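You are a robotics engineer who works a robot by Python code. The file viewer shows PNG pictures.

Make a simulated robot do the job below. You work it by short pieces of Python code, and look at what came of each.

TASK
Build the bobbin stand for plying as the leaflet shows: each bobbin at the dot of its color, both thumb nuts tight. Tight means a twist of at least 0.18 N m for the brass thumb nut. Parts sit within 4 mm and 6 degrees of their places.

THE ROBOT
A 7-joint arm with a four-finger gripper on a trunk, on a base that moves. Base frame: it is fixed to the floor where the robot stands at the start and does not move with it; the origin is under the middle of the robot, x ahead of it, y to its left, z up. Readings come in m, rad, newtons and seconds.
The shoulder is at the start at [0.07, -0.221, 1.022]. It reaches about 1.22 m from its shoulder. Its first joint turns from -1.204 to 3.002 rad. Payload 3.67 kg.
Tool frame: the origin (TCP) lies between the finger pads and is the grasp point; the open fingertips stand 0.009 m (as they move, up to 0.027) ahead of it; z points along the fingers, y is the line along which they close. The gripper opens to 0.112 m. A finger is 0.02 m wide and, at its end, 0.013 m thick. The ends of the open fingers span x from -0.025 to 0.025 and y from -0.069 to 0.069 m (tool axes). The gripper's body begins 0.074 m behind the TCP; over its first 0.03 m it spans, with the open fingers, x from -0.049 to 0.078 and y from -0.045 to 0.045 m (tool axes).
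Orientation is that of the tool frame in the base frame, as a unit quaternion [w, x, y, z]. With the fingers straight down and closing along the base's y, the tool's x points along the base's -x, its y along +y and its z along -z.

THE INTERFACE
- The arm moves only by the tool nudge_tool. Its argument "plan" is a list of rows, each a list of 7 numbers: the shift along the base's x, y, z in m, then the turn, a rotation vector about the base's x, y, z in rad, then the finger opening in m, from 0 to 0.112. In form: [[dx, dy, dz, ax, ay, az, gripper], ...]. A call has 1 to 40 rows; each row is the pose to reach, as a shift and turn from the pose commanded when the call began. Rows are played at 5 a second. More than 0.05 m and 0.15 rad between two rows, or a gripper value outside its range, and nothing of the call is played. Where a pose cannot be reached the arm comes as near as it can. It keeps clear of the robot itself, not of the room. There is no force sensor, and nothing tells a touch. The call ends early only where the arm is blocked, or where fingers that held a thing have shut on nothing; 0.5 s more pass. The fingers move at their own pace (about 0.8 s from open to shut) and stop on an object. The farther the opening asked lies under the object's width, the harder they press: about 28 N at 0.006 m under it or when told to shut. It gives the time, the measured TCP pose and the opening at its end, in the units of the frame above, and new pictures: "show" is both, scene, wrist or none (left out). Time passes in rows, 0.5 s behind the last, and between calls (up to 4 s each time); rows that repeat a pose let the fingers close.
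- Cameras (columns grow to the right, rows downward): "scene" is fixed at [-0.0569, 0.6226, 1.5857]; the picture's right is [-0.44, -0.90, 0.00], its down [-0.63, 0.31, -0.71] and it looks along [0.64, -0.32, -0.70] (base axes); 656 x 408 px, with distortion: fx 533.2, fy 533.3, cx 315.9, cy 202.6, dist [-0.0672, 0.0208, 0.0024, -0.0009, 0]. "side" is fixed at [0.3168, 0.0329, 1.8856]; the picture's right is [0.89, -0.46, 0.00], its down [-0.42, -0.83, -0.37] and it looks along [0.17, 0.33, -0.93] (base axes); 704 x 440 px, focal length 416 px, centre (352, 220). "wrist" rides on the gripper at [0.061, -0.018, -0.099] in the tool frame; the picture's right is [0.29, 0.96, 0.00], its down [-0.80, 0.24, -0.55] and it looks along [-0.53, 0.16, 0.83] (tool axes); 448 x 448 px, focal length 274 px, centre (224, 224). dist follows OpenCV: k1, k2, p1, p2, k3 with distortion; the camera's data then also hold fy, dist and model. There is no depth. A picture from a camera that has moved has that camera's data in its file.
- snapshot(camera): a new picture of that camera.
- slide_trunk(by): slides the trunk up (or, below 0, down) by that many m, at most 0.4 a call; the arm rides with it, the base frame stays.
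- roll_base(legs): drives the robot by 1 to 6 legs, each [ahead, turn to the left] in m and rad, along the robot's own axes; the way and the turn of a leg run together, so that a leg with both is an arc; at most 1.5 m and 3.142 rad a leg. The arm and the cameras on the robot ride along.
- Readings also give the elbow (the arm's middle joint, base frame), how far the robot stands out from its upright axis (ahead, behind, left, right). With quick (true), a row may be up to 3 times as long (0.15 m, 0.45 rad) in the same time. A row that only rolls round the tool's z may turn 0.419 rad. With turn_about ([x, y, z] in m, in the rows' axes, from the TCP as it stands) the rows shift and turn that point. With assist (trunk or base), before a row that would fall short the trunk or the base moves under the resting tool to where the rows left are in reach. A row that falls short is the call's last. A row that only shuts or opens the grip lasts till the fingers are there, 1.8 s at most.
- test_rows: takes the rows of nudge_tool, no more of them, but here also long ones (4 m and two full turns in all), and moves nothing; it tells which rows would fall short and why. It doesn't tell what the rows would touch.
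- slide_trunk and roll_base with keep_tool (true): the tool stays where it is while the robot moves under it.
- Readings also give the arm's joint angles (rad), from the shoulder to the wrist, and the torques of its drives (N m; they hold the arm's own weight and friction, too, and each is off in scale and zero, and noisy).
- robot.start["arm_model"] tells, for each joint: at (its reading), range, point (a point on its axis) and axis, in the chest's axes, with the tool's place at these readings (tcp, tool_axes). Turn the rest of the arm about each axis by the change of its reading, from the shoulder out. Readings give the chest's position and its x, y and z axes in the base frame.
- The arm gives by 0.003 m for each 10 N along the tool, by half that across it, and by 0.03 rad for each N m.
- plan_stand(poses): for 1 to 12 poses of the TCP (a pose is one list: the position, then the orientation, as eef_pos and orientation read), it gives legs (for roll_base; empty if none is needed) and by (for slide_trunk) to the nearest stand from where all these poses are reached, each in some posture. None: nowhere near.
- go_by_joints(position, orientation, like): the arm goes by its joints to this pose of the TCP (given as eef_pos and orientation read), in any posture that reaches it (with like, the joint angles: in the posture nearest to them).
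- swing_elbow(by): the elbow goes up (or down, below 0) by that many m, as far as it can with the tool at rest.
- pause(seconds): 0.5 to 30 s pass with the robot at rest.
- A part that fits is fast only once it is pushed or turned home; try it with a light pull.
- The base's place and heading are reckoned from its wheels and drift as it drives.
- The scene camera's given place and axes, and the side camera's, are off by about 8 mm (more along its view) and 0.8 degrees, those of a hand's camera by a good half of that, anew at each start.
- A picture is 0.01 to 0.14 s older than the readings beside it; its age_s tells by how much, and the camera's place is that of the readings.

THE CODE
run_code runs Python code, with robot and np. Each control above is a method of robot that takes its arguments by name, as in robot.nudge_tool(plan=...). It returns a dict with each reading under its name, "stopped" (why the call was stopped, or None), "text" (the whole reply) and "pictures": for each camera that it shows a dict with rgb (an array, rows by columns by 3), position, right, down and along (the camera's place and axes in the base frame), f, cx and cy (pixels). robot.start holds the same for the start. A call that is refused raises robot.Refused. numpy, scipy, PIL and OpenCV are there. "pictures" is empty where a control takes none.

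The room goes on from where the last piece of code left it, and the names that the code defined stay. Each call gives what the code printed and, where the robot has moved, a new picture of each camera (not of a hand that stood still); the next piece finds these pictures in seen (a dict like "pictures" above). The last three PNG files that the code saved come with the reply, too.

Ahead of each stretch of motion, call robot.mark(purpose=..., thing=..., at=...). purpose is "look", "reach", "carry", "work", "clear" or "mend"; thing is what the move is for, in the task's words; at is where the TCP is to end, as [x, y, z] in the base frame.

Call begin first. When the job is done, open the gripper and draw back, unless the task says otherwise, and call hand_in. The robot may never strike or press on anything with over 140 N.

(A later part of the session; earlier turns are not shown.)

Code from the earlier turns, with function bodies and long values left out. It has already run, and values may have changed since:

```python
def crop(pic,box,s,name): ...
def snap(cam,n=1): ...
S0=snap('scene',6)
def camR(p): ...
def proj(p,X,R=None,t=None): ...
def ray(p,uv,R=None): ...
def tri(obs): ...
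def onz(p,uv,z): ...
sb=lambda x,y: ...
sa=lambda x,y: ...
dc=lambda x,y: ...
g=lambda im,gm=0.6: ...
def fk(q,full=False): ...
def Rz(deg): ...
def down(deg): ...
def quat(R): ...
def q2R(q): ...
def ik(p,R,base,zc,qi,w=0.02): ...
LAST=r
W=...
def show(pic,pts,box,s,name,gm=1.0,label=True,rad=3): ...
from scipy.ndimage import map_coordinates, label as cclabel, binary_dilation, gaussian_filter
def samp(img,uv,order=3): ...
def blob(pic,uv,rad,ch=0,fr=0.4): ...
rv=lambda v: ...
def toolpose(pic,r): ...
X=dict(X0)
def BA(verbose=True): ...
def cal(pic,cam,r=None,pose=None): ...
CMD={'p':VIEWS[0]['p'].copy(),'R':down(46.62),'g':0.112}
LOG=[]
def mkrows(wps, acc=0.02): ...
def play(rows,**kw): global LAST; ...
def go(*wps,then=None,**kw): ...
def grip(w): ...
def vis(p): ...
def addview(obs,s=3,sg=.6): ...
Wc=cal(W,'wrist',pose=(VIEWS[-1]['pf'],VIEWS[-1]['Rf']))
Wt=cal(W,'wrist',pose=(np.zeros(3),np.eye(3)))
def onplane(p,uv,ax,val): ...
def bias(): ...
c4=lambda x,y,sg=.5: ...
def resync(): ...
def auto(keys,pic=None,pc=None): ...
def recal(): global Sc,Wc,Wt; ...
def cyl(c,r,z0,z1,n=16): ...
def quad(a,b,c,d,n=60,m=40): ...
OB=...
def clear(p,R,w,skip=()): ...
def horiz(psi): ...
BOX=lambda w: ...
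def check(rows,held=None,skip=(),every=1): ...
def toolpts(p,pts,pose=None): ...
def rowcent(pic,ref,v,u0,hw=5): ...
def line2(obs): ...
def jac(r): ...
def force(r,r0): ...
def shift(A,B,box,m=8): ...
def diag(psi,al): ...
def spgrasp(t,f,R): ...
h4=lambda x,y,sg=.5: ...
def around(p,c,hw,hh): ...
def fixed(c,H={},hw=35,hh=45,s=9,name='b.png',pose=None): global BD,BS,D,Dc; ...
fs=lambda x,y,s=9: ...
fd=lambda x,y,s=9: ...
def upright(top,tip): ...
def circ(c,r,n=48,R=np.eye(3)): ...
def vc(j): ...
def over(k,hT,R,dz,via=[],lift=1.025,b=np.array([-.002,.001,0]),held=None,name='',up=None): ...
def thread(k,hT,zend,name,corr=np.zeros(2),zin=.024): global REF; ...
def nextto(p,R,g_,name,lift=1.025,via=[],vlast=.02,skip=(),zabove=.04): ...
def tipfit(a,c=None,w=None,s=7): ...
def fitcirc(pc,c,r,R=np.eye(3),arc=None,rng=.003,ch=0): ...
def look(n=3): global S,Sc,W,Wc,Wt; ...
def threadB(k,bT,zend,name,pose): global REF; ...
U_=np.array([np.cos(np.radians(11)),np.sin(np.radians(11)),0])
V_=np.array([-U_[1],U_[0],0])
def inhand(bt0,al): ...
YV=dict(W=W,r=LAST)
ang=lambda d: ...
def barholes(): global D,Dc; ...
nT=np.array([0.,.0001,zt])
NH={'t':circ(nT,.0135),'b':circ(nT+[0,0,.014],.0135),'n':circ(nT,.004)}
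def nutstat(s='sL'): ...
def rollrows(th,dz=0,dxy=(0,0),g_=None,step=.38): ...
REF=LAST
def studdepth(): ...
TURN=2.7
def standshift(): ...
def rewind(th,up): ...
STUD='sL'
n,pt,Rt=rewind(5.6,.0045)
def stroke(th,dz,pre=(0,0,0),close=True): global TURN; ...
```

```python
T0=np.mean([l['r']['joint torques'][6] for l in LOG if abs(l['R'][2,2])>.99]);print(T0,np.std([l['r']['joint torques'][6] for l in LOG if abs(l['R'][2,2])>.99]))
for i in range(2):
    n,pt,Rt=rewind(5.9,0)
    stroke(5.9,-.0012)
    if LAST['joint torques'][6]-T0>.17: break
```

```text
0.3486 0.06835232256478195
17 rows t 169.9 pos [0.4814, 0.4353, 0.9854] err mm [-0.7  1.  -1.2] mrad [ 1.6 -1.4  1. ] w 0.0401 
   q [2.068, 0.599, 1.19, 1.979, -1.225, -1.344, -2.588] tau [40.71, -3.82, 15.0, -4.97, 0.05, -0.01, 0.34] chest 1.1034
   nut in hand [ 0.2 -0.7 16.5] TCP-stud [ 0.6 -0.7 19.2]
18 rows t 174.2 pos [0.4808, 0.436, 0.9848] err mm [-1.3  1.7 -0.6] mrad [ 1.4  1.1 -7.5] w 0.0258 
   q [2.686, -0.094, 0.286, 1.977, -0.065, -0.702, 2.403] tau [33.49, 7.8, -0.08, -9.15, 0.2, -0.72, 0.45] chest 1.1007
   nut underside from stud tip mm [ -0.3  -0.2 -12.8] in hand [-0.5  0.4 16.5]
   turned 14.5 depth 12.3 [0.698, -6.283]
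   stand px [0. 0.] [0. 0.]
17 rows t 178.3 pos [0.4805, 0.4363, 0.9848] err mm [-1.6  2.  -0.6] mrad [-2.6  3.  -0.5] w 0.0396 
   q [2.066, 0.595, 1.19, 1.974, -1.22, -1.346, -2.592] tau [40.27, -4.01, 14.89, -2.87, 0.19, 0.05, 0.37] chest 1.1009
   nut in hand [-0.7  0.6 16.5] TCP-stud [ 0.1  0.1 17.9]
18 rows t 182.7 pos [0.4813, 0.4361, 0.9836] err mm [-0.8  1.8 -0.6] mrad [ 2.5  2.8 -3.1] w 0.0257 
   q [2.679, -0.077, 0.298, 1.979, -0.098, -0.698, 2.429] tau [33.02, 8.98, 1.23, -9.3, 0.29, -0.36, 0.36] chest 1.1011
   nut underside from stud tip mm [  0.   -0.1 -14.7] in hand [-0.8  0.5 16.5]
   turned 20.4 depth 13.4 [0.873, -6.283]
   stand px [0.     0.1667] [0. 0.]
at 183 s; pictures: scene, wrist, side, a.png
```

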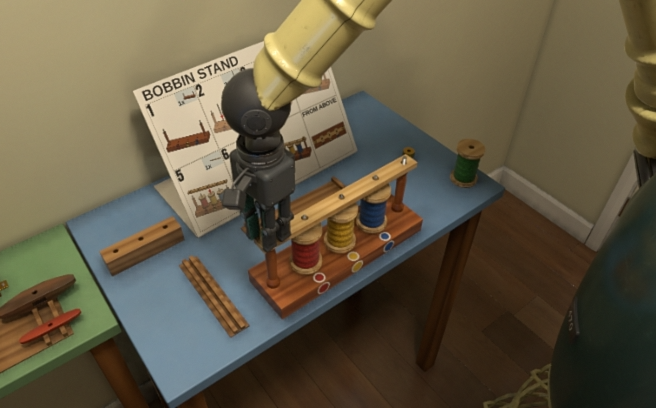

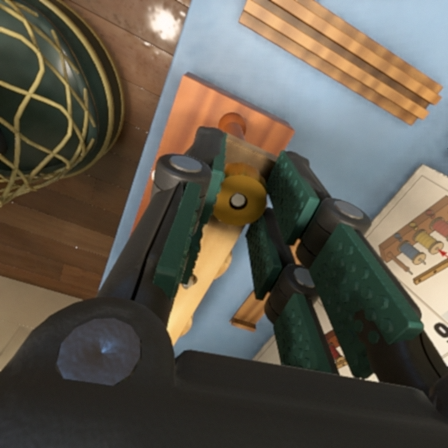

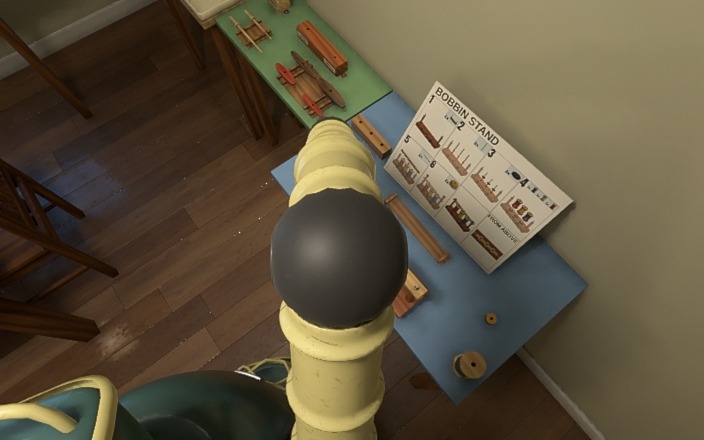

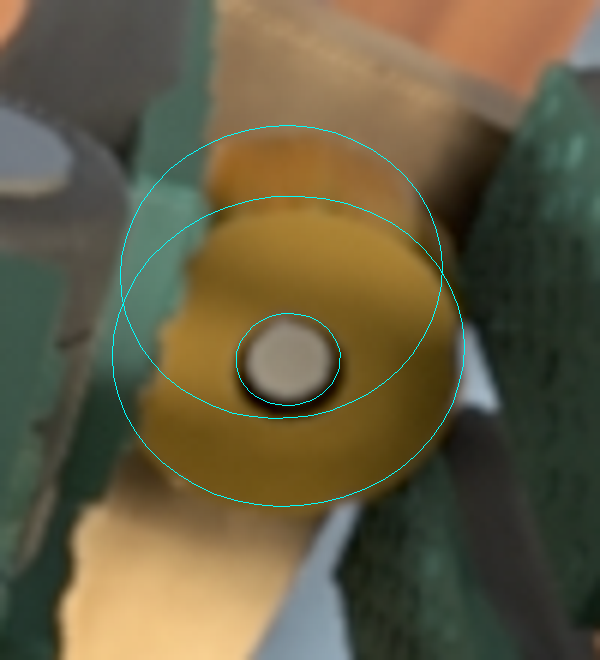

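```python
n,pt,Rt=rewind(5.9,.001)
stroke(3.6,-.0006);used=3.6
while LAST['joint torques'][6]-T0<.17 and used<6.0:
    stroke(.65,-.0001,close=False);used+=.65
print(used)
```

```text
18 rows t 187.0 pos [0.481, 0.4339, 0.9846] err mm [-1.1 -0.4 -0.6] mrad [-1.2  1.5  1. ] w 0.0395 
   q [2.058, 0.6, 1.199, 1.977, -1.227, -1.349, -2.587] tau [39.41, -2.97, 15.66, -4.27, 0.04, -0.03, 0.52] chest 1.1029
   nut in hand [ 0.5  0.4 16.5] TCP-stud [-0.9 -1.1 18.2]
12 rows t 190.3 pos [0.4807, 0.4363, 0.9852] err mm [-1.4  2.   0.6] mrad [ 1.   3.4 -4.4] w 0.0256 
   q [2.438, 0.36, 0.712, 1.976, -0.864, -0.963, 0.773] tau [36.29, -1.31, 9.38, -5.86, 0.46, -0.72, 0.3] chest 1.1018
   nut underside from stud tip mm [ -0.1   1.  -12.4] in hand [ 0.5  0.1 16.5]
   turned 24.0 depth 12.5 [3.142, -4.014]
   stand px [0.1667 0.1667] [0. 0.]
3 rows t 191.2 pos [0.4807, 0.4361, 0.985] err mm [-1.4  1.8  0.5] mrad [ 5.   0.4 -8.7] w 0.0256 
   q [2.522, 0.251, 0.583, 1.979, -0.702, -0.855, 1.3] tau [35.1, 1.52, 6.98, -7.17, 0.06, -0.72, 0.16] chest 1.1036
   nut underside from stud tip mm [  0.4  -0.4 -12.8] in hand [ 0.5  0.3 16.5]
   turned 24.65 depth 12.8 [2.443, -4.712]
   stand px [0.1667 0.1667] [0. 0.]
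3 rows t 192.1 pos [0.4806, 0.4359, 0.9849] err mm [-1.5  1.6  0.5] mrad [3.  0.  4.1] w 0.0256 
   q [2.594, 0.134, 0.471, 1.979, -0.503, -0.773, 1.773] tau [33.98, 4.03, 2.74, -8.82, 0.11, -0.72, 0.47] chest 1.1016
   nut underside from stud tip mm [  0.   -0.5 -12.8] in hand [ 0.4  0.1 16.5]
   turned 25.3 depth 13.3 [1.745, -5.236]
   stand px [0.1667 0.1667] [0. 0.]
3 rows t 193.1 pos [0.4807, 0.436, 0.9848] err mm [-1.4  1.7  0.5] mrad [-0.6  1.7  4.1] w 0.0256 
   q [2.646, 0.009, 0.367, 1.976, -0.271, -0.724, 2.222] tau [33.22, 7.98, 0.28, -8.12, -0.09, -0.74, 0.62] chest 1.1019
   nut underside from stud tip mm [ -0.4  -0.5 -12.3] in hand [ 0.1 -0.1 16.5]
   turned 25.95 depth 13.3 [1.222, -5.934]
   stand px [0.1667 0.1667] [0. 0.]
5.550000000000001
at 193 s; pictures: scene, wrist, side, a.png
```

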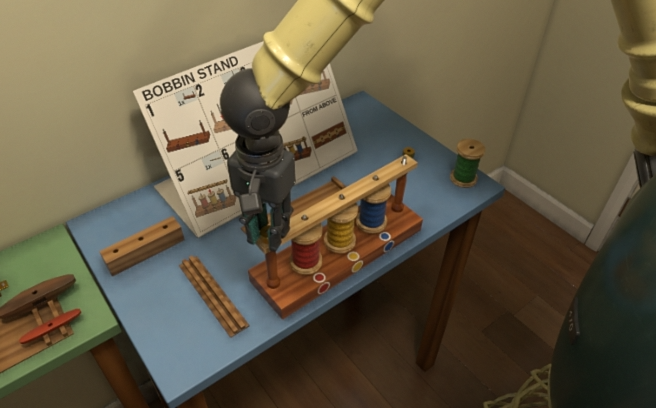

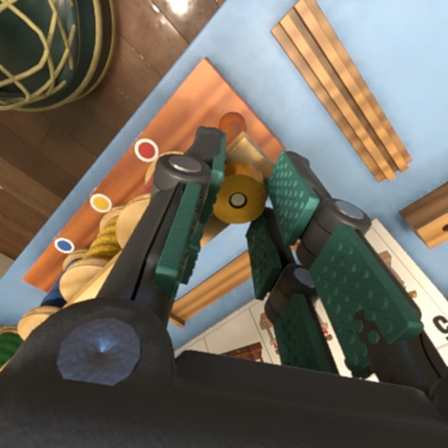

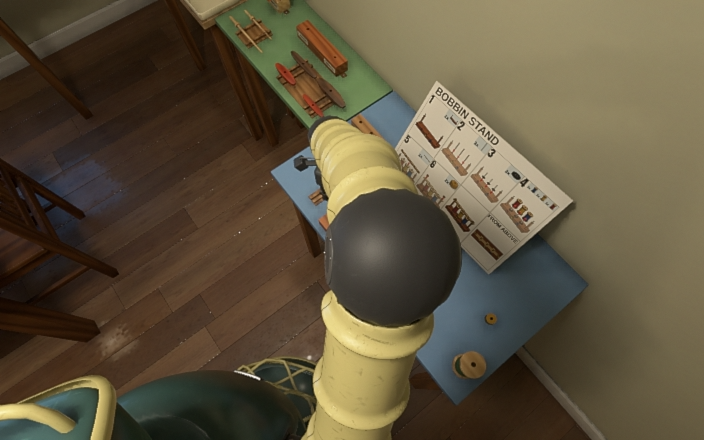

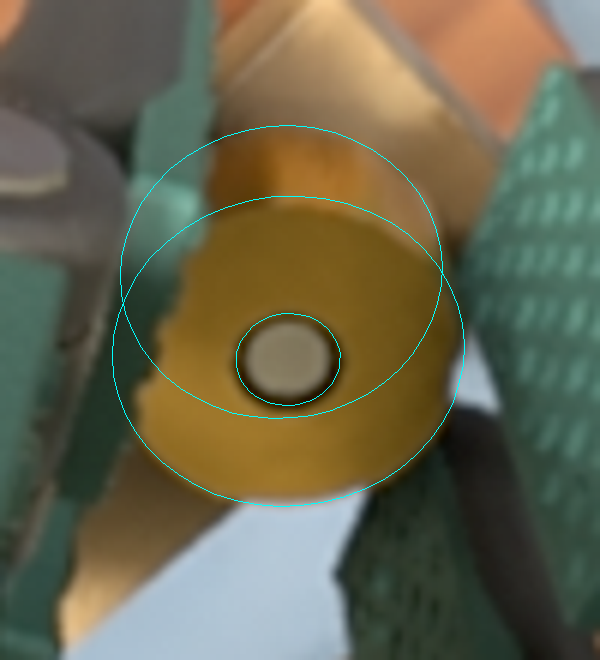

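```python
stroke(.45,0,close=False);print('torque',LAST['joint torques'][6]-T0)
```

```text
3 rows t 194.2 pos [0.4807, 0.4359, 0.9849] err mm [-1.4  1.6  0.6] mrad [4.2 1.6 6.9] w 0.0256 
   q [2.677, -0.073, 0.3, 1.979, -0.103, -0.7, 2.525] tau [32.12, 7.4, -1.97, -8.64, 0.04, -0.67, 0.66] chest 1.1021
   nut underside from stud tip mm [ -0.2  -0.6 -13.1] in hand [ 0.1  0.  16.5]
   turned 26.4 depth 13.3 [0.698, -6.283]
   stand px [0.1667 0.1667] [0. 0.]
torque 0.3114
at 194 s; pictures: scene, wrist, side, a.png
```

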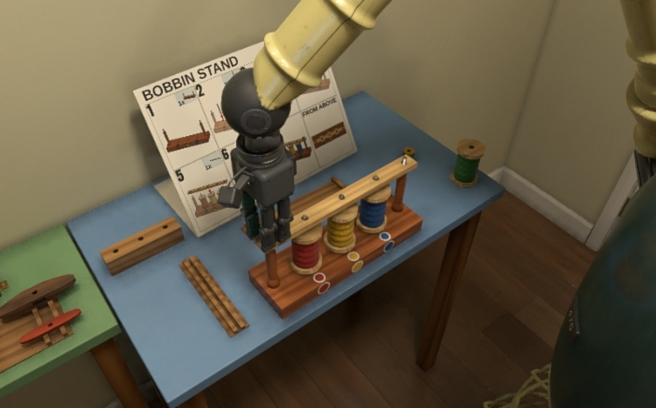

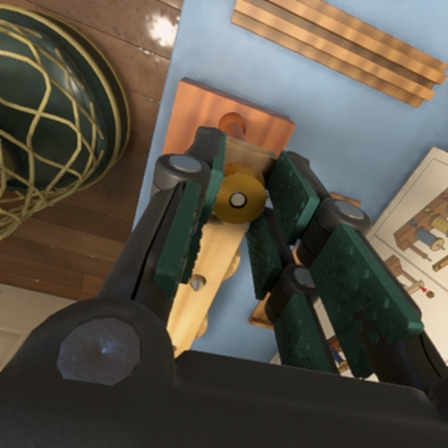

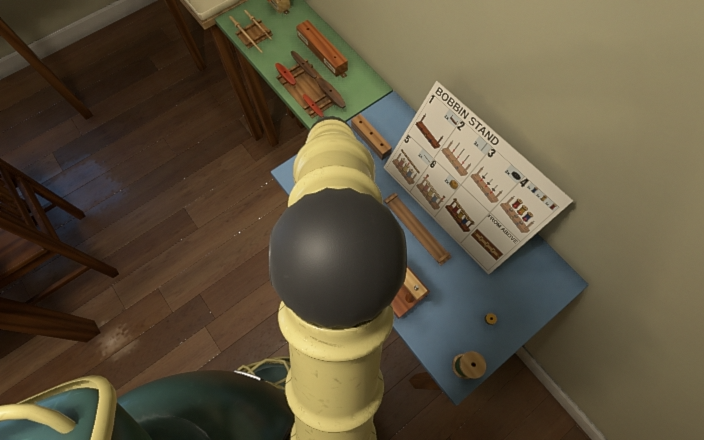

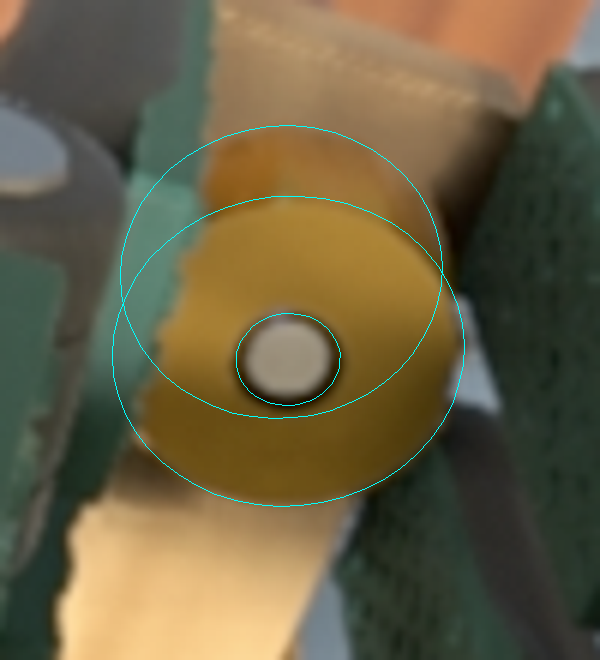

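```python
stroke(.3,0,close=False);tq=LAST['joint torques'][6]-T0;print('torque',tq);assert tq>.18
robot.mark(purpose="clear",thing="first thumb nut",at=list(map(float,CMD['p']+[0,0,.04])))
grip(.046);print('free torque',LAST['joint torques'][6]-T0)
OB['nL']=cyl(X['sL'],.0135,.953,.968)
yaw0=ang(-CMD['R'][:,0]);print('yaw',yaw0)
A=cal(YV['W'],'wrist',YV['r']);print(fitcirc(A,X['n2'],.013,arc=(20,170)),X['n2'])
p0=CMD['p'].copy();pt_=X['n2']+[0,0,.045]-[-.0012,.001,-.0005]
wps=[dict(p=p0+[0,0,.045],v=.03,r=.02),dict(p=np.r_[(p0*.6+pt_*.4)[:2],1.03],R=down(0),v=.047),dict(p=np.r_[pt_[:2],1.0],R=down(125),v=.047,r=.06),dict(p=pt_,R=down(160),v=.04)]
rows=mkrows(wps);print(len(rows));check(rows,every=4);print(robot.test_rows(plan=rows)['text'])
```

```text
2 rows t 194.9 pos [0.4806, 0.4359, 0.9849] err mm [-1.5  1.6  0.6] mrad [3.  0.  2.2] w 0.0256 
   q [2.697, -0.143, 0.25, 1.979, 0.03, -0.698, 2.709] tau [31.57, 9.62, -3.48, -8.41, 0.09, -0.78, 0.57] chest 1.1021
   nut underside from stud tip mm [ -0.2  -0.2 -12.7] in hand [ 0.3  0.1 16.5]
   turned 26.7 depth 13.1 [0.349, -6.283]
   stand px [0.1667 0.1667] [0. 0.]
torque 0.22139999999999993
1 rows t 195.4 pos [0.4811, 0.4335, 0.9844] err mm [-1.  -0.8  0.1] mrad [ 1.5 -1.4 -6.3] w 0.0462 
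   q [2.698, -0.145, 0.248, 1.981, 0.035, -0.696, 2.716] tau [31.77, 9.29, -2.21, -10.86, 0.11, 0.04, 0.35] chest 1.1021
free torque 0.0013999999999999568
yaw -93.77469401549735
[0.6975 0.0093 0.8145] [0.6985 0.0083 0.8145]
36
0 [0.482 0.434 0.998] [(0.0034, 'nL', 'fing'), (0.0034, 'sL', 'fing')] 
4 [0.503 0.392 1.03 ] [(0.0361, 'nL', 'fing'), (0.0386, 'sp1', 'fing')] 
8 [0.533 0.335 1.03 ] [(0.0395, 'sp2', 'fing'), (0.044, 'sp1', 'fing')] 
12 [0.562 0.277 1.03 ] [(0.0464, 'sp2', 'fing'), (0.0469, 'sp3', 'fing')] 
16 [0.594 0.214 1.024] [(0.0476, 'sp3', 'fing'), (0.0479, 'bar', 'fing')] 
20 [0.628 0.149 1.017] [(0.0449, 'sR', 'fing'), (0.0463, 'bar', 'fing')] 
24 [0.661 0.084 1.009] [(0.0772, 'bar', 'fing'), (0.0887, 'sR', 'fing')] 
28 [0.69  0.027 0.993] [(0.1054, 'G', 'fing'), (0.1351, 'G', 'knuck')] 
32 [0.7   0.007 0.912] [(0.0637, 'G', 'fing'), (0.0662, 'G', 'knuck')] 
35 [0.7   0.007 0.86 ] [(0.0547, 'G', 'knuck'), (0.0607, 'G', 'body')] 
would fall short: row 25, 26, 27, 28, 29, 30, 31, 32 (row 25: joint 1, 7 at its end (1 is at the shoulder); short by 0.01 m and 3.281 rad; another posture of the arm reaches the last pose; with assist the robot looks for a place from which the rows are in reach)
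at 195 s; pictures: scene, wrist, side, a.png
```

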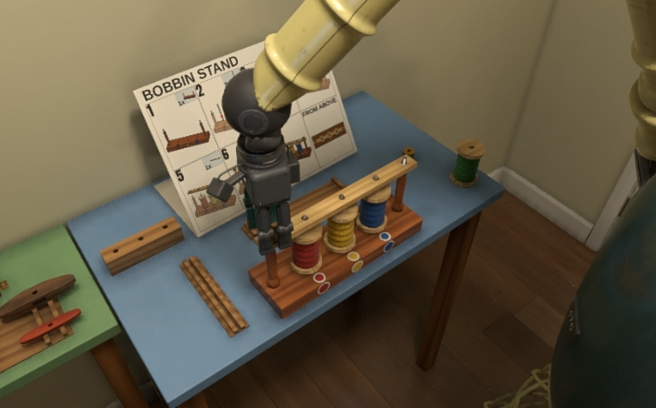

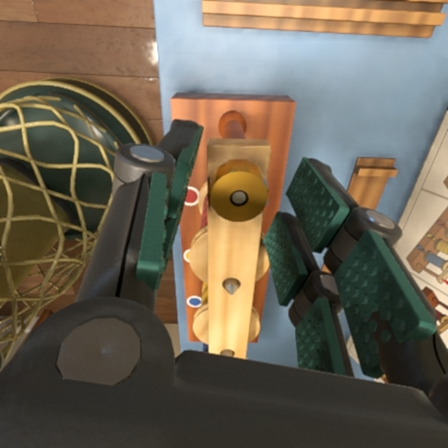

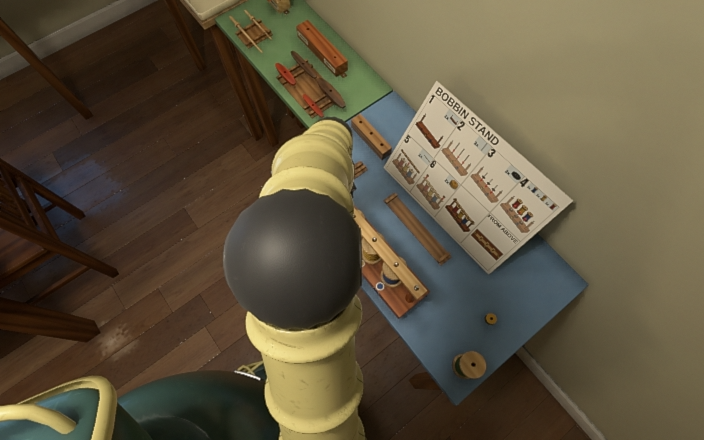

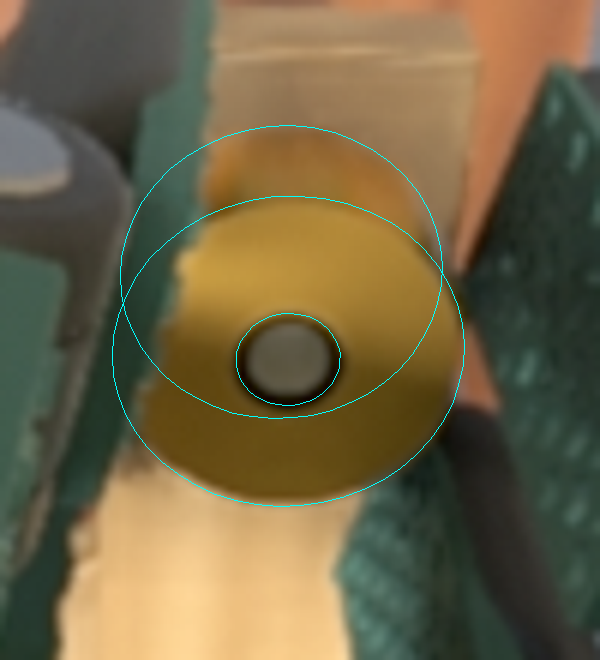

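```python
mk0=mkrows
def mkrows(wps,**kw):
    rows=mk0(wps,**kw);prev=np.zeros(3)
    for r in rows:
        a=np.array(r[3:6]);n=np.linalg.norm(a)
        if n>1e-6:
            b=a*(n-2*np.pi)/n
            if np.linalg.norm(b-prev)<np.linalg.norm(a-prev): a=b
        r[3:6]=map(float,a);prev=a
    return rows
rows=mkrows(wps);t=robot.test_rows(plan=rows)['text'];print(t);assert t.startswith('every row is in reach')
robot.mark(purpose="reach",thing="second thumb nut",at=list(map(float,X['n2']+[0,0,.016])))
play(rows);look();print(LAST['elbow'])
pt,Rt=toolpose(W,LAST);e=Rt.T@(X['n2']-pt);n=fitcirc(Wt,e,.013);print(e,n,fitcirc(Wt,e,.0041))
show(Wc,{**vis(Wc),'a':proj(Wt,circ(n,.013))},(130,100,350,280),4,'a.png',.9);fixed(X['sL'],{},hw=30,hh=30,s=10)
```

```text
every row is in reach
36 rows t 203.1 pos [0.698, 0.0074, 0.8596] err mm [-1.7  0.1 -0.4] mrad [0.3 2.  1.3] w 0.0462 
   q [2.508, 1.689, 0.646, 2.243, -1.637, -1.639, -1.382] tau [14.04, -29.92, 14.71, 3.29, 0.07, -0.09, 0.41] chest 1.1012
[0.5874, -0.4571, 1.0526]
[0.001  0.0004 0.0451] [0.0001 0.0006 0.0451] [0.     0.0007 0.0451]
boxes (238, 202, 298, 262) (305, 163, 365, 223) scale 10 offset 600
at 203 s; pictures: scene, wrist, side, a.png, b.png
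```

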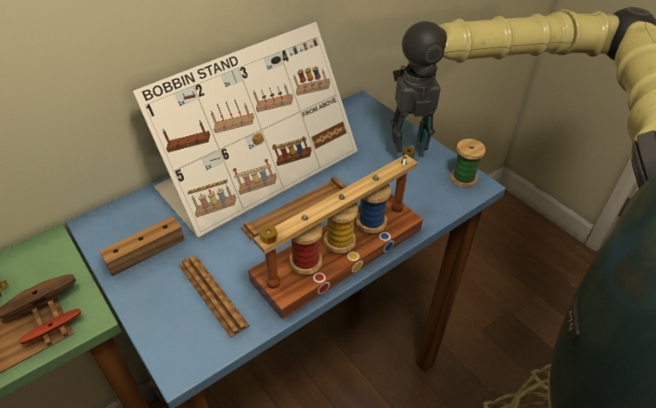

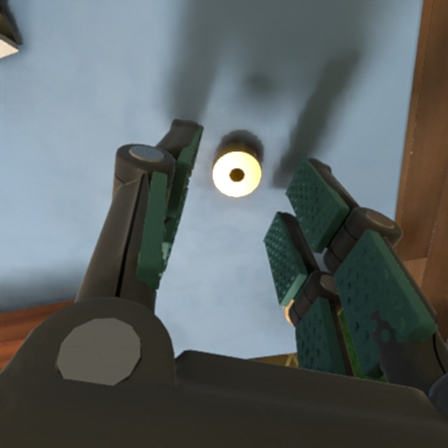

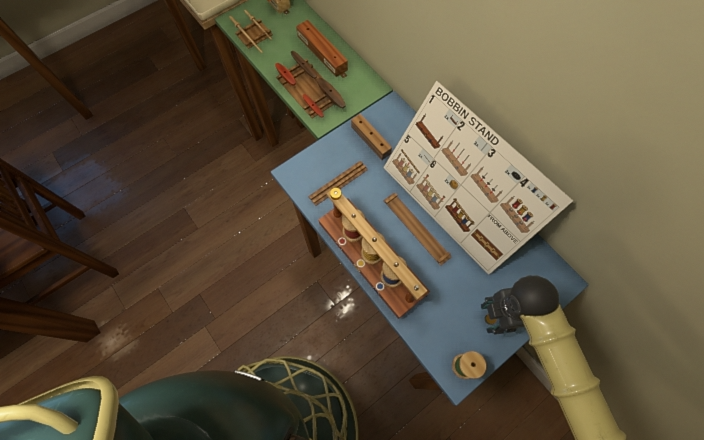

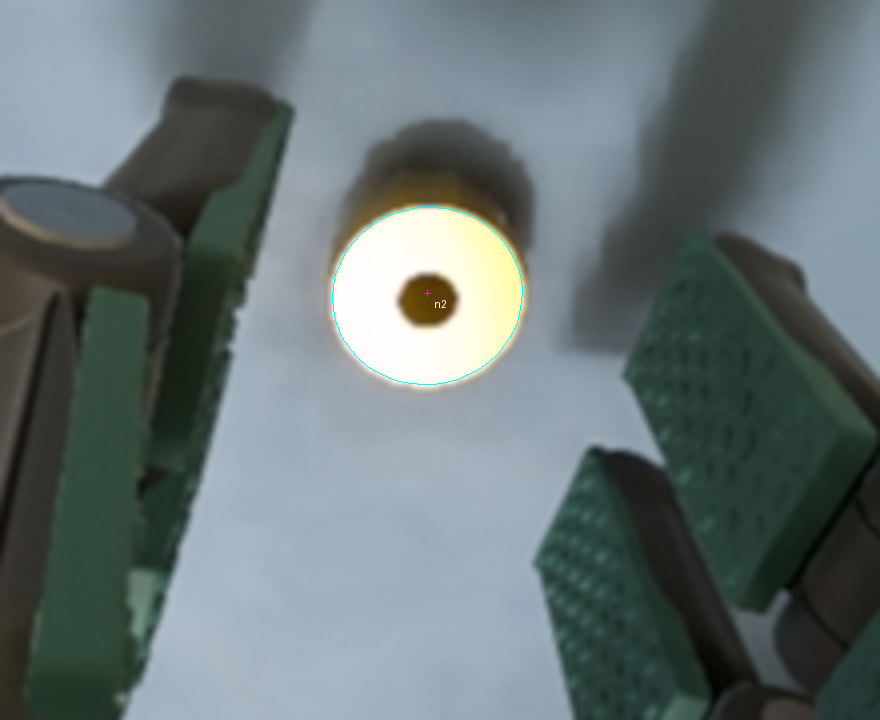

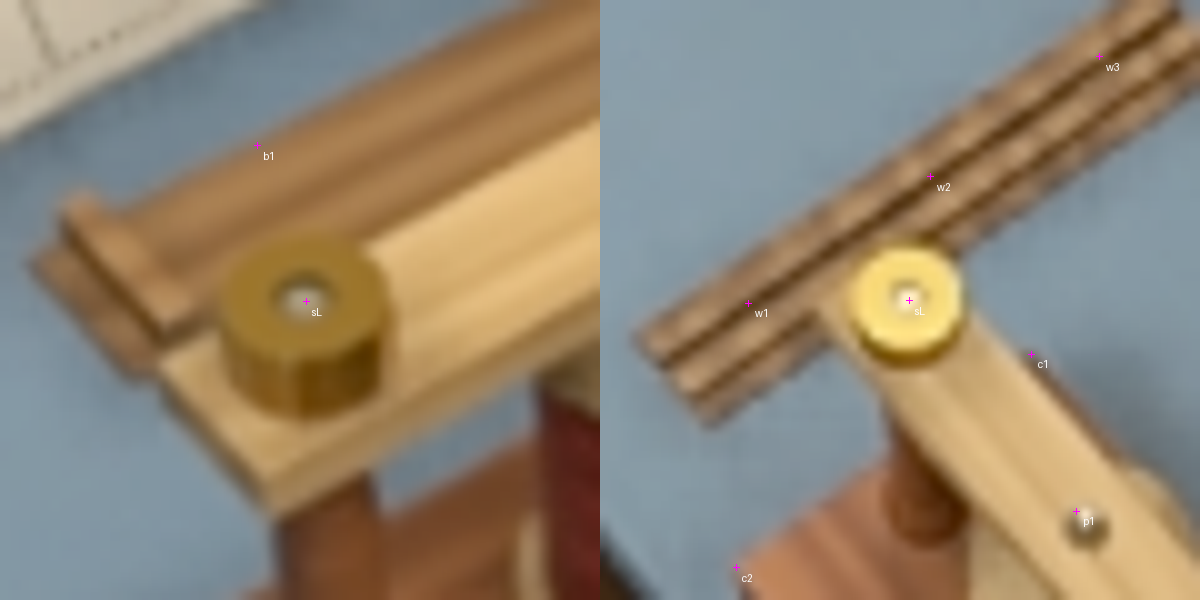

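```python
pn=CMD['p']+Rt@np.r_[n[:2],0]+[0,0,-(e[2]-.0158)];REF=LAST
go(dict(p=pn,v=.015),then=.015);force(LAST,REF);look();assert .022<LAST['width']<.029
pt,Rt=toolpose(W,LAST);zt=pt[2]-X['n2'][2];nT=fitcirc(Wt,[0,0,zt],.0041,rng=.002);print(nT,fitcirc(Wt,nT,.013,rng=.001))
RS=down(262);ph=X['sR']+[0,0,.0195]-RS@nT-[-.0018,.0012,-.0005];p0=CMD['p'].copy()
wps=[dict(p=p0+[0,0,.015],v=.02),dict(p=np.r_[p0[:2],1.02],R=down(190),v=.04,r=.07),dict(p=np.r_[ph[:2],1.03],R=RS,v=.043,r=.02),dict(p=ph,v=.01)]
rows=mkrows(wps);check(rows,every=3)
ex=[rows[-1][:5]+[rows[-1][5]-.42*i,.015] for i in range(1,15)]
print(robot.test_rows(plan=rows+ex)['text'])
```

```text
4 rows t 204.5 pos [0.6984, 0.007, 0.8296] err mm [-1.2  0.3 -1.2] mrad [-3.  -5.6  1.3] w 0.0258 
   q [2.475, 1.691, 0.611, 2.241, -1.688, -1.585, -1.384] tau [13.61, -28.38, 15.24, 3.6, -0.14, -0.05, 0.32] chest 1.1012
   F on tool [-0.7 -0.   0.2] dtau [-0.43  1.54  0.53  0.31 -0.21  0.04 -0.09]
[-0.0005  0.0003  0.0157] [-0.0005  0.0007  0.0157]
0 [0.7   0.007 0.845] [(0.05, 'G', 'body'), (0.0615, 'G', 'knuck')] 
3 [0.7   0.007 0.951] [(0.0832, 'G', 'fing'), (0.1015, 'G', 'knuck')] 
6 [0.674 0.029 1.015] [(0.1204, 'G', 'fing'), (0.1309, 'bar', 'fing')] 
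9 [0.631 0.066 1.024] [(0.0886, 'bar', 'fing'), (0.0999, 'sR', 'fing')] 
12 [0.583 0.108 1.027] [(0.0446, 'sR', 'fing'), (0.0481, 'bar', 'fing')] 
15 [0.544 0.142 1.027] [(0.0319, 'sR', 'fing'), (0.0459, 'bar', 'fing')] 
18 [0.54  0.146 1.003] [(0.0076, 'sR', 'fing'), (0.0216, 'bar', 'fing')] 
every row is in reach
at 205 s; pictures: scene, wrist, side
```

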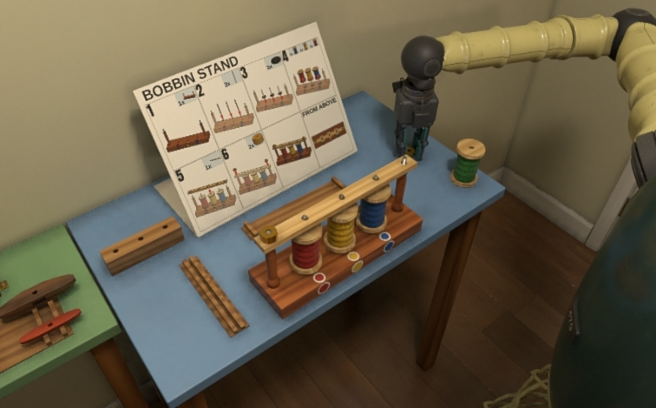

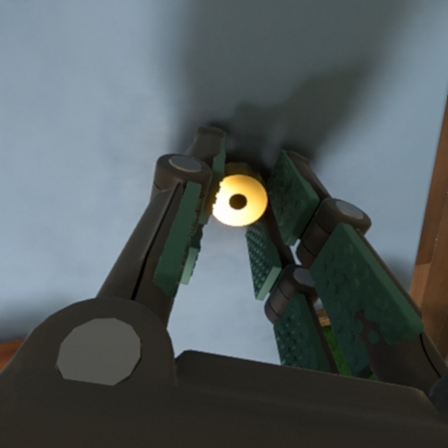

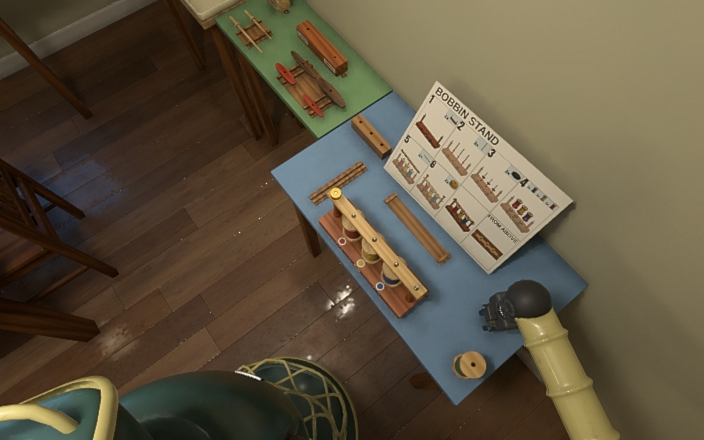

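```python
robot.mark(purpose="carry",thing="second thumb nut",at=list(map(float,ph)))
play(rows);look(5);STUD='sR';print(LAST['elbow'],LAST.get("joints allow a turn about the tool's z of"))
print(fitcirc(Wt,nT,.0041,rng=.001),fitcirc(Wt,nT,.013,rng=.001));nT=np.array([-.0003,.0003,zt]);pt,Rt=toolpose(W,LAST);print(pt+Rt@(nT+[0,0,.014])-X['sR'])
NH={'t':circ(nT,.013),'b':circ(nT+[0,0,.014],.013),'n':circ(nT,.004)}
sl=X['sR'];eb=np.r_[sl[:2],.954]-V_*.02
ov={'foot':proj(Wc,circ(np.r_[sl[:2],.8356],.012)),'bar':proj(Wc,np.array([eb+V_*.3+U_*.014,eb+U_*.014,eb-U_*.014,eb+V_*.3-U_*.014])),'st':proj(Wc,circ(sl,.004)),**{k:proj(Wc,circ(X[k],.0105)) for k in('dB','dY','dR')},**{k:proj(Wc,np.r_[X[k][:2],.9615]) for k in('H3','H2')}}
show(Wc,{**ov,**toolpts(Wc,NH)},(160,70,310,330),5,'a.png',.9)
FH={f'f{s}{t}':np.array([[.005*s,t*.024,-.0],[.005*s,t*.024,.026],[.025*s,t*.024,.026],[.025*s,t*.024,0]]) for s in(1,-1) for t in(-1,1)}
fixed(X['sR'],{**NH,**FH},hw=30,hh=30,s=12)
```

```text
19 rows t 208.8 pos [0.5371, 0.1459, 1.0027] err mm [-2.4  0.   0.1] mrad [ 1.5  1.3 -7.6] w 0.0258 
   q [2.503, 1.192, 0.86, 2.407, -1.234, -1.468, -2.674] tau [21.13, -20.29, 11.97, -4.26, 0.09, -0.14, 0.42] chest 1.1012
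[0.6536, -0.32, 1.2593] [5.934, -0.349]
[-0.0005  0.0004  0.0157] [-0.0004  0.0005  0.0157]
[-0.0007 -0.0003  0.0064]
boxes (374, 127, 434, 187) (387, 256, 447, 316) scale 12 offset 720
at 209 s; pictures: scene, wrist, side, a.png, b.png
```

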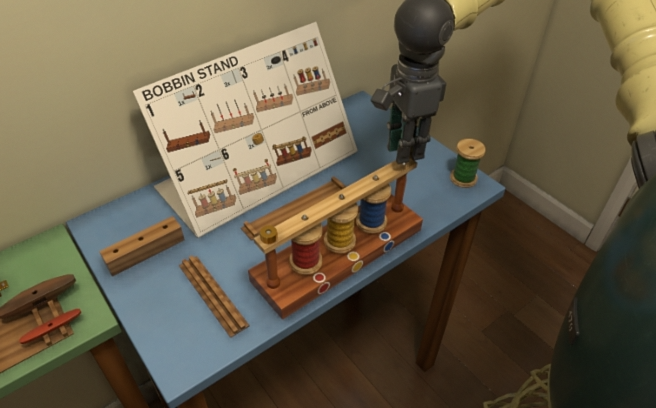

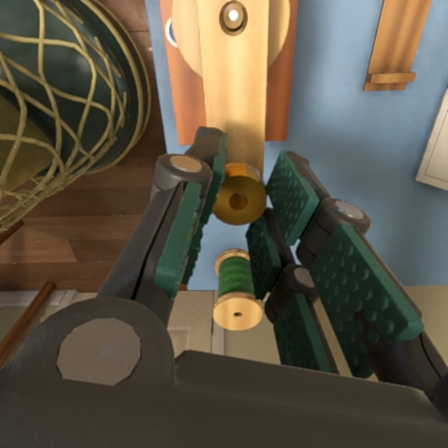

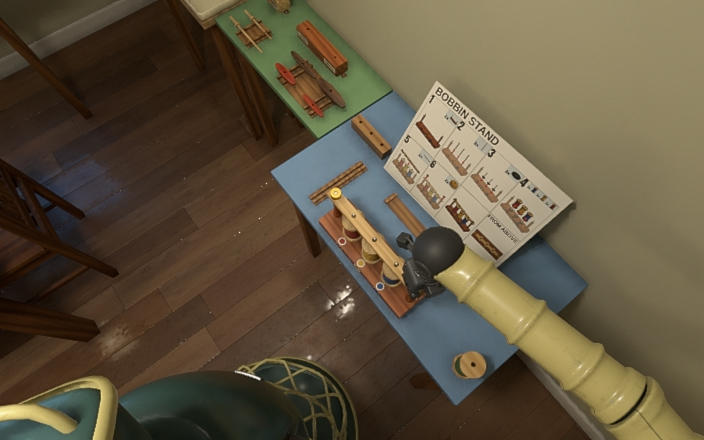

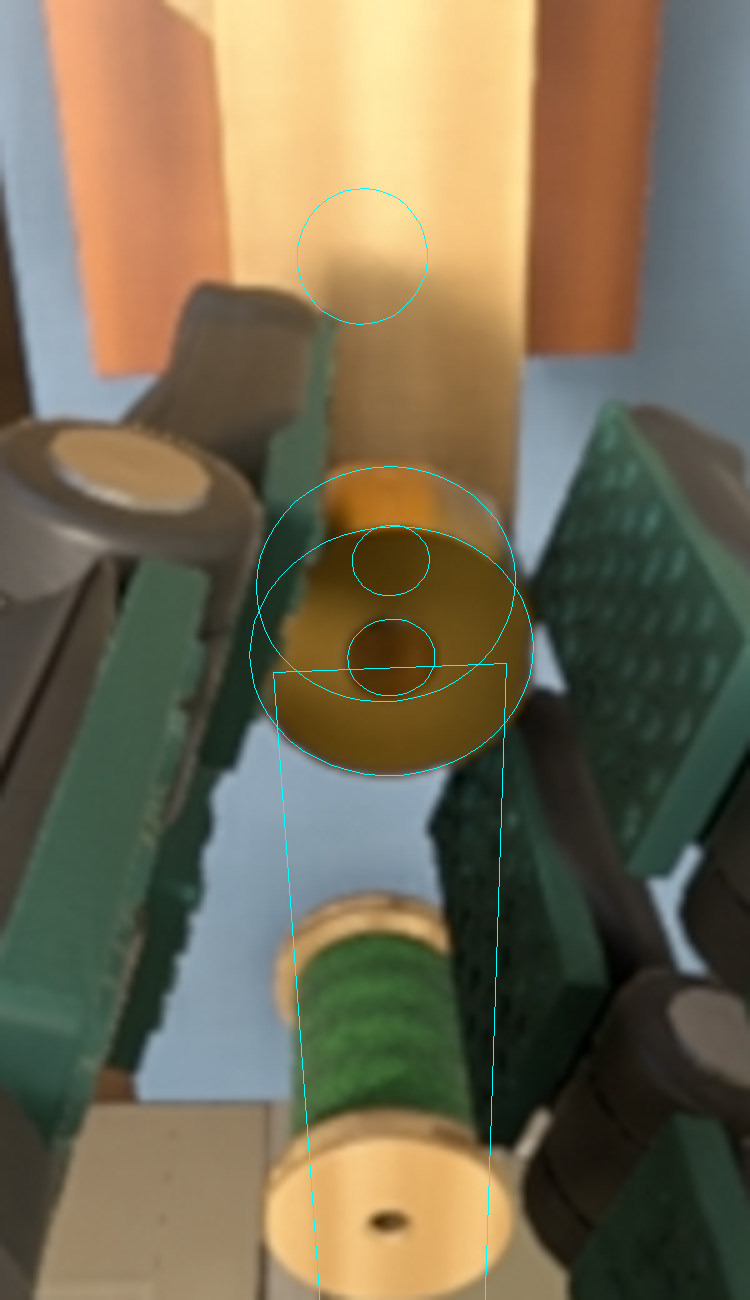

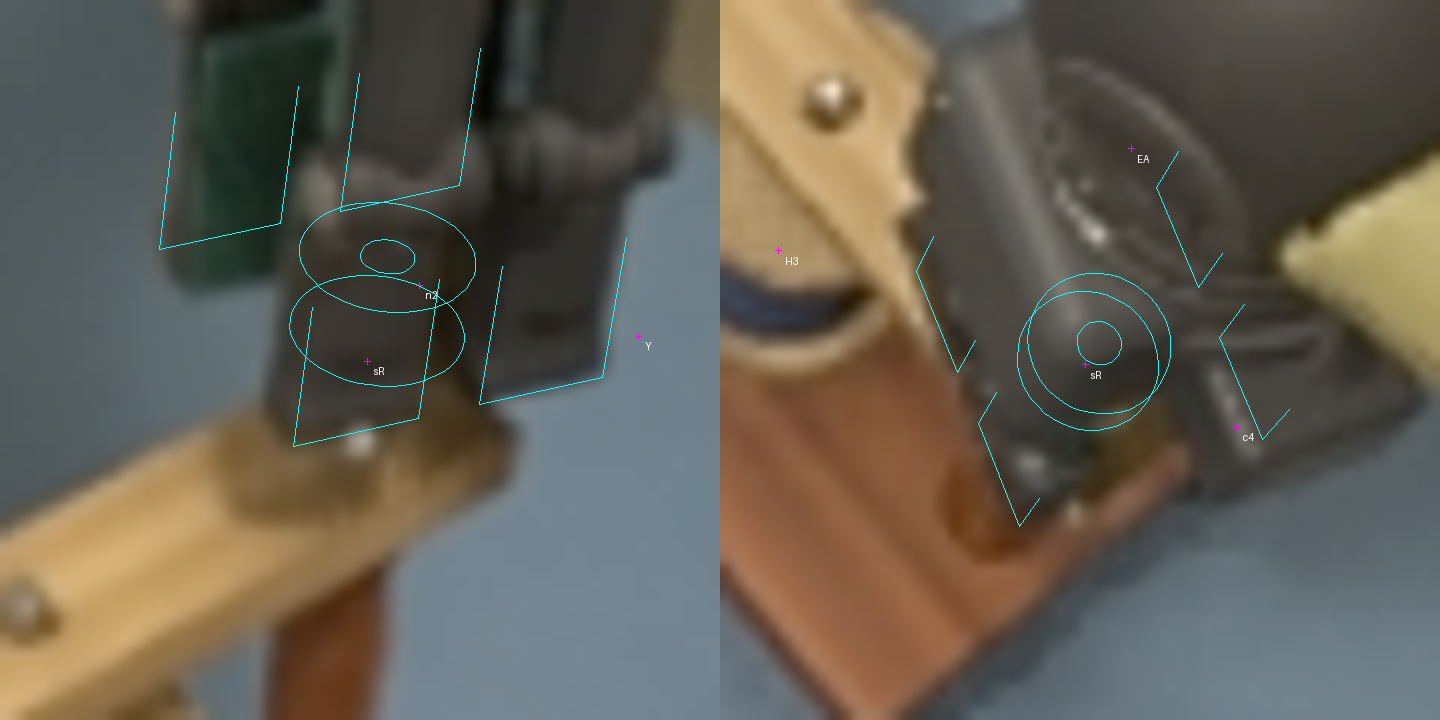

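```python
zb=.9537
h=fitcirc(Wc,np.r_[X['H3'][:2],zb],.0062,rng=.003);print('bar hole - H3',np.round((h-X['H3'])*1e3,1))
cp=lambda x,y:onz(Wc,(160+x/5,70+y/5),zb)
El=[cp(214,40),cp(232,280)];Er=[cp(535,20),cp(518,500)]
print([round(((q-X['sR'])@U_)*1e3,1) for q in El+Er])
gq=onz(Wc,(160+388/5,70+1222/5),X['G'][2]);print('green',np.round((gq-X['G'])*1e3,1))
c3=onz(Wc,(160+97/5,70+378/5),.8356);c4=onz(Wc,(160+635/5,70+352/5),.8356);print('end middle - stud (u,v)',((c3+c4)/2-X['sR'])@U_,((c3+c4)/2-X['sR'])@V_,((X['c1']+X['c2'])/2-X['sL'])@V_)
show(Wc,{'h':proj(Wc,circ(h,.0062)),'t':proj(Wc,np.r_[X['H3'][:2],.9615]),'d':proj(Wc,circ(X['dB'],.0105))},(155,0,300,60),8,'a.png',1)
```

```text
bar hole - H3 [ -0.2  -0.6 118.1]
[np.float64(-15.2), np.float64(-15.2), np.float64(14.7), np.float64(14.8)]
green [-0.4  0.8  0. ]
end middle - stud (u,v) -0.00012930330598153134 -0.019776606917465248 0.01898438624472494
at 209 s; pictures: a.png
```

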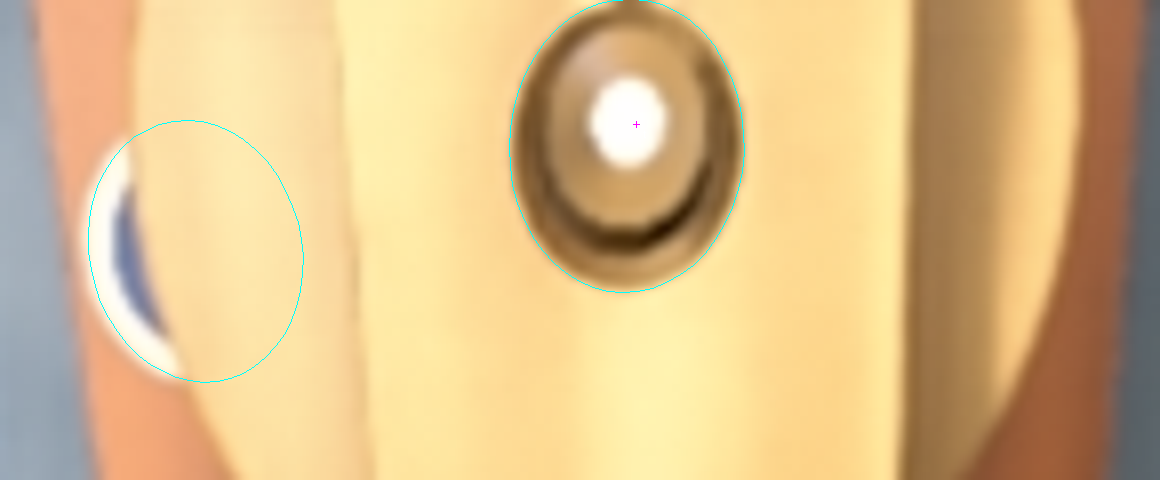

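```python
REF=LAST;p1=CMD['p']+[.0004,0,0];R0_=CMD['R'].copy()
robot.mark(purpose="work",thing="second thumb nut onto the right stud",at=list(map(float,p1-[0,0,.016])))
go(dict(p=p1-[0,0,.004],v=.004),dict(p=p1-[0,0,.0095],R=rv([0,0,-.3])@R0_,v=.04));F=force(LAST,REF);q=nutstat('sR')
if q[2]<-.002:
    go(dict(p=CMD['p']-[0,0,.0075],v=.004));F=force(LAST,REF);q=nutstat('sR');print(studdepth())
show(Wc,toolpts(Wc,NH),(190,140,290,250),6,'a.png',.8)
```

```text
6 rows t 210.2 pos [0.538, 0.1471, 0.9915] err mm [-1.9  1.2 -1.6] mrad [ 2.3  3.8 -2.3] w 0.0258 
   q [2.491, 1.194, 0.845, 2.41, -1.255, -1.452, -2.375] tau [21.32, -21.43, 12.27, -3.07, -0.04, 0.12, 0.36] chest 1.1017
   F on tool [ 0.3 -1.2  0.6] dtau [ 0.19 -1.14  0.3   1.19 -0.13  0.26 -0.06]
   nut underside from stud tip mm [-0.6  0.4 -4.2] in hand [ 0.   0.1 15.7]
2 rows t 210.9 pos [0.5379, 0.1466, 0.9871] err mm [-2.   0.7  1.5] mrad [-2.8  0.6 -5.1] w 0.0258 
   q [2.484, 1.19, 0.838, 2.412, -1.264, -1.447, -2.375] tau [18.34, -21.38, 11.54, -1.81, -0.18, 1.32, 0.44] chest 1.1019
   F on tool [ 1.8 -6.4  7.1] dtau [-2.79 -1.09 -0.43  2.45 -0.27  1.46  0.02]
   nut underside from stud tip mm [ 0.1 -0.4 -9.3] in hand [ 0.   0.3 15.7]
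8.1
at 211 s; pictures: scene, wrist, side, a.png
```

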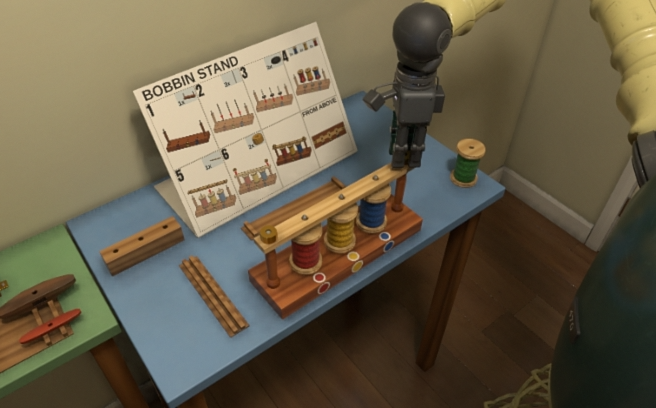

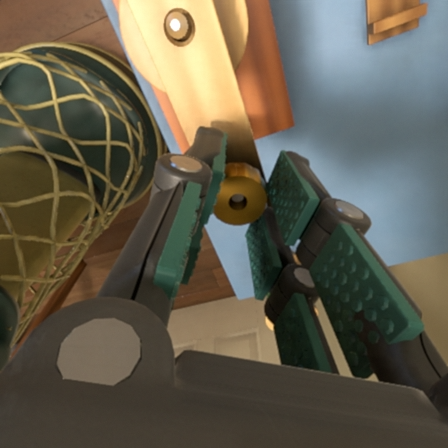

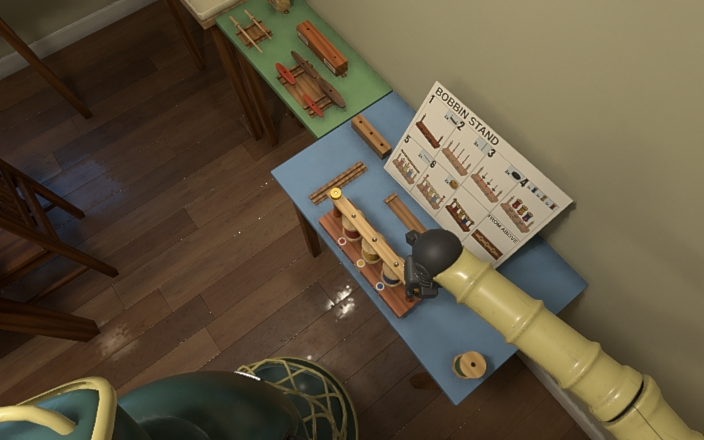

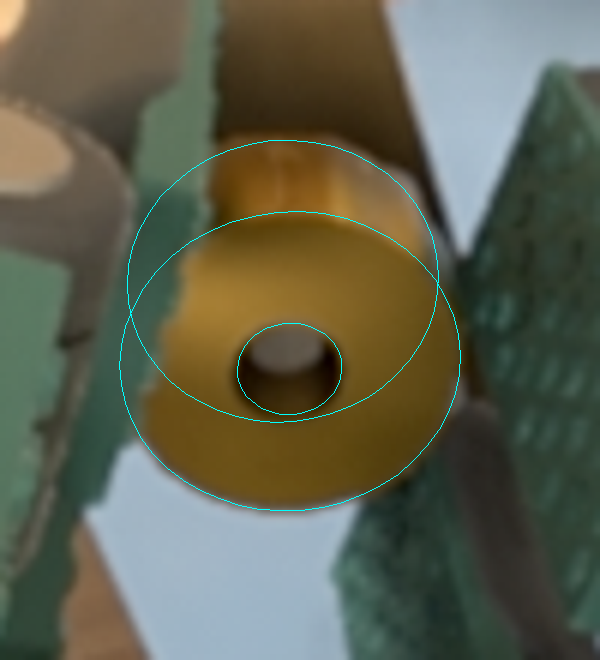

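```python
TURN=0
robot.mark(purpose="work",thing="second thumb nut: screw on",at=list(map(float,CMD['p']-[0,0,.003])))
rows=rollrows(5.35,-.001,dxy=(.0002,-.0006));t=robot.test_rows(plan=rows)['text'];print(t);assert t.startswith('every row is in reach')
play(rows);TURN=5.35;nutstat('sR');print(studdepth(),LAST['elbow'],LAST.get("joints allow a turn about the tool's z of"));standshift()
show(Wc,toolpts(Wc,NH),(190,140,290,250),6,'a.png',.8)
print(robot.test_rows(plan=rollrows(-5.75,step=.41))['text'])
```

```text
every row is in reach
16 rows t 214.6 pos [0.5381, 0.1463, 0.9869] err mm [-2.   1.   2.3] mrad [2.7 0.7 0.5] w 0.0258 
   q [2.869, 0.897, 0.326, 2.414, -1.115, -1.093, 2.824] tau [17.91, -21.35, 8.92, -5.64, -0.56, 0.52, 0.27] chest 1.1016
   nut underside from stud tip mm [ 0.4 -0.1 -9.3] in hand [ 0.  -0.  15.7]
9.1 [0.5802, -0.2874, 1.4175] [0.349, -5.934]
   stand px [0.1667 0.1667] [-0.1667  0.    ]
every row is in reach
at 215 s; pictures: scene, wrist, side, a.png
```

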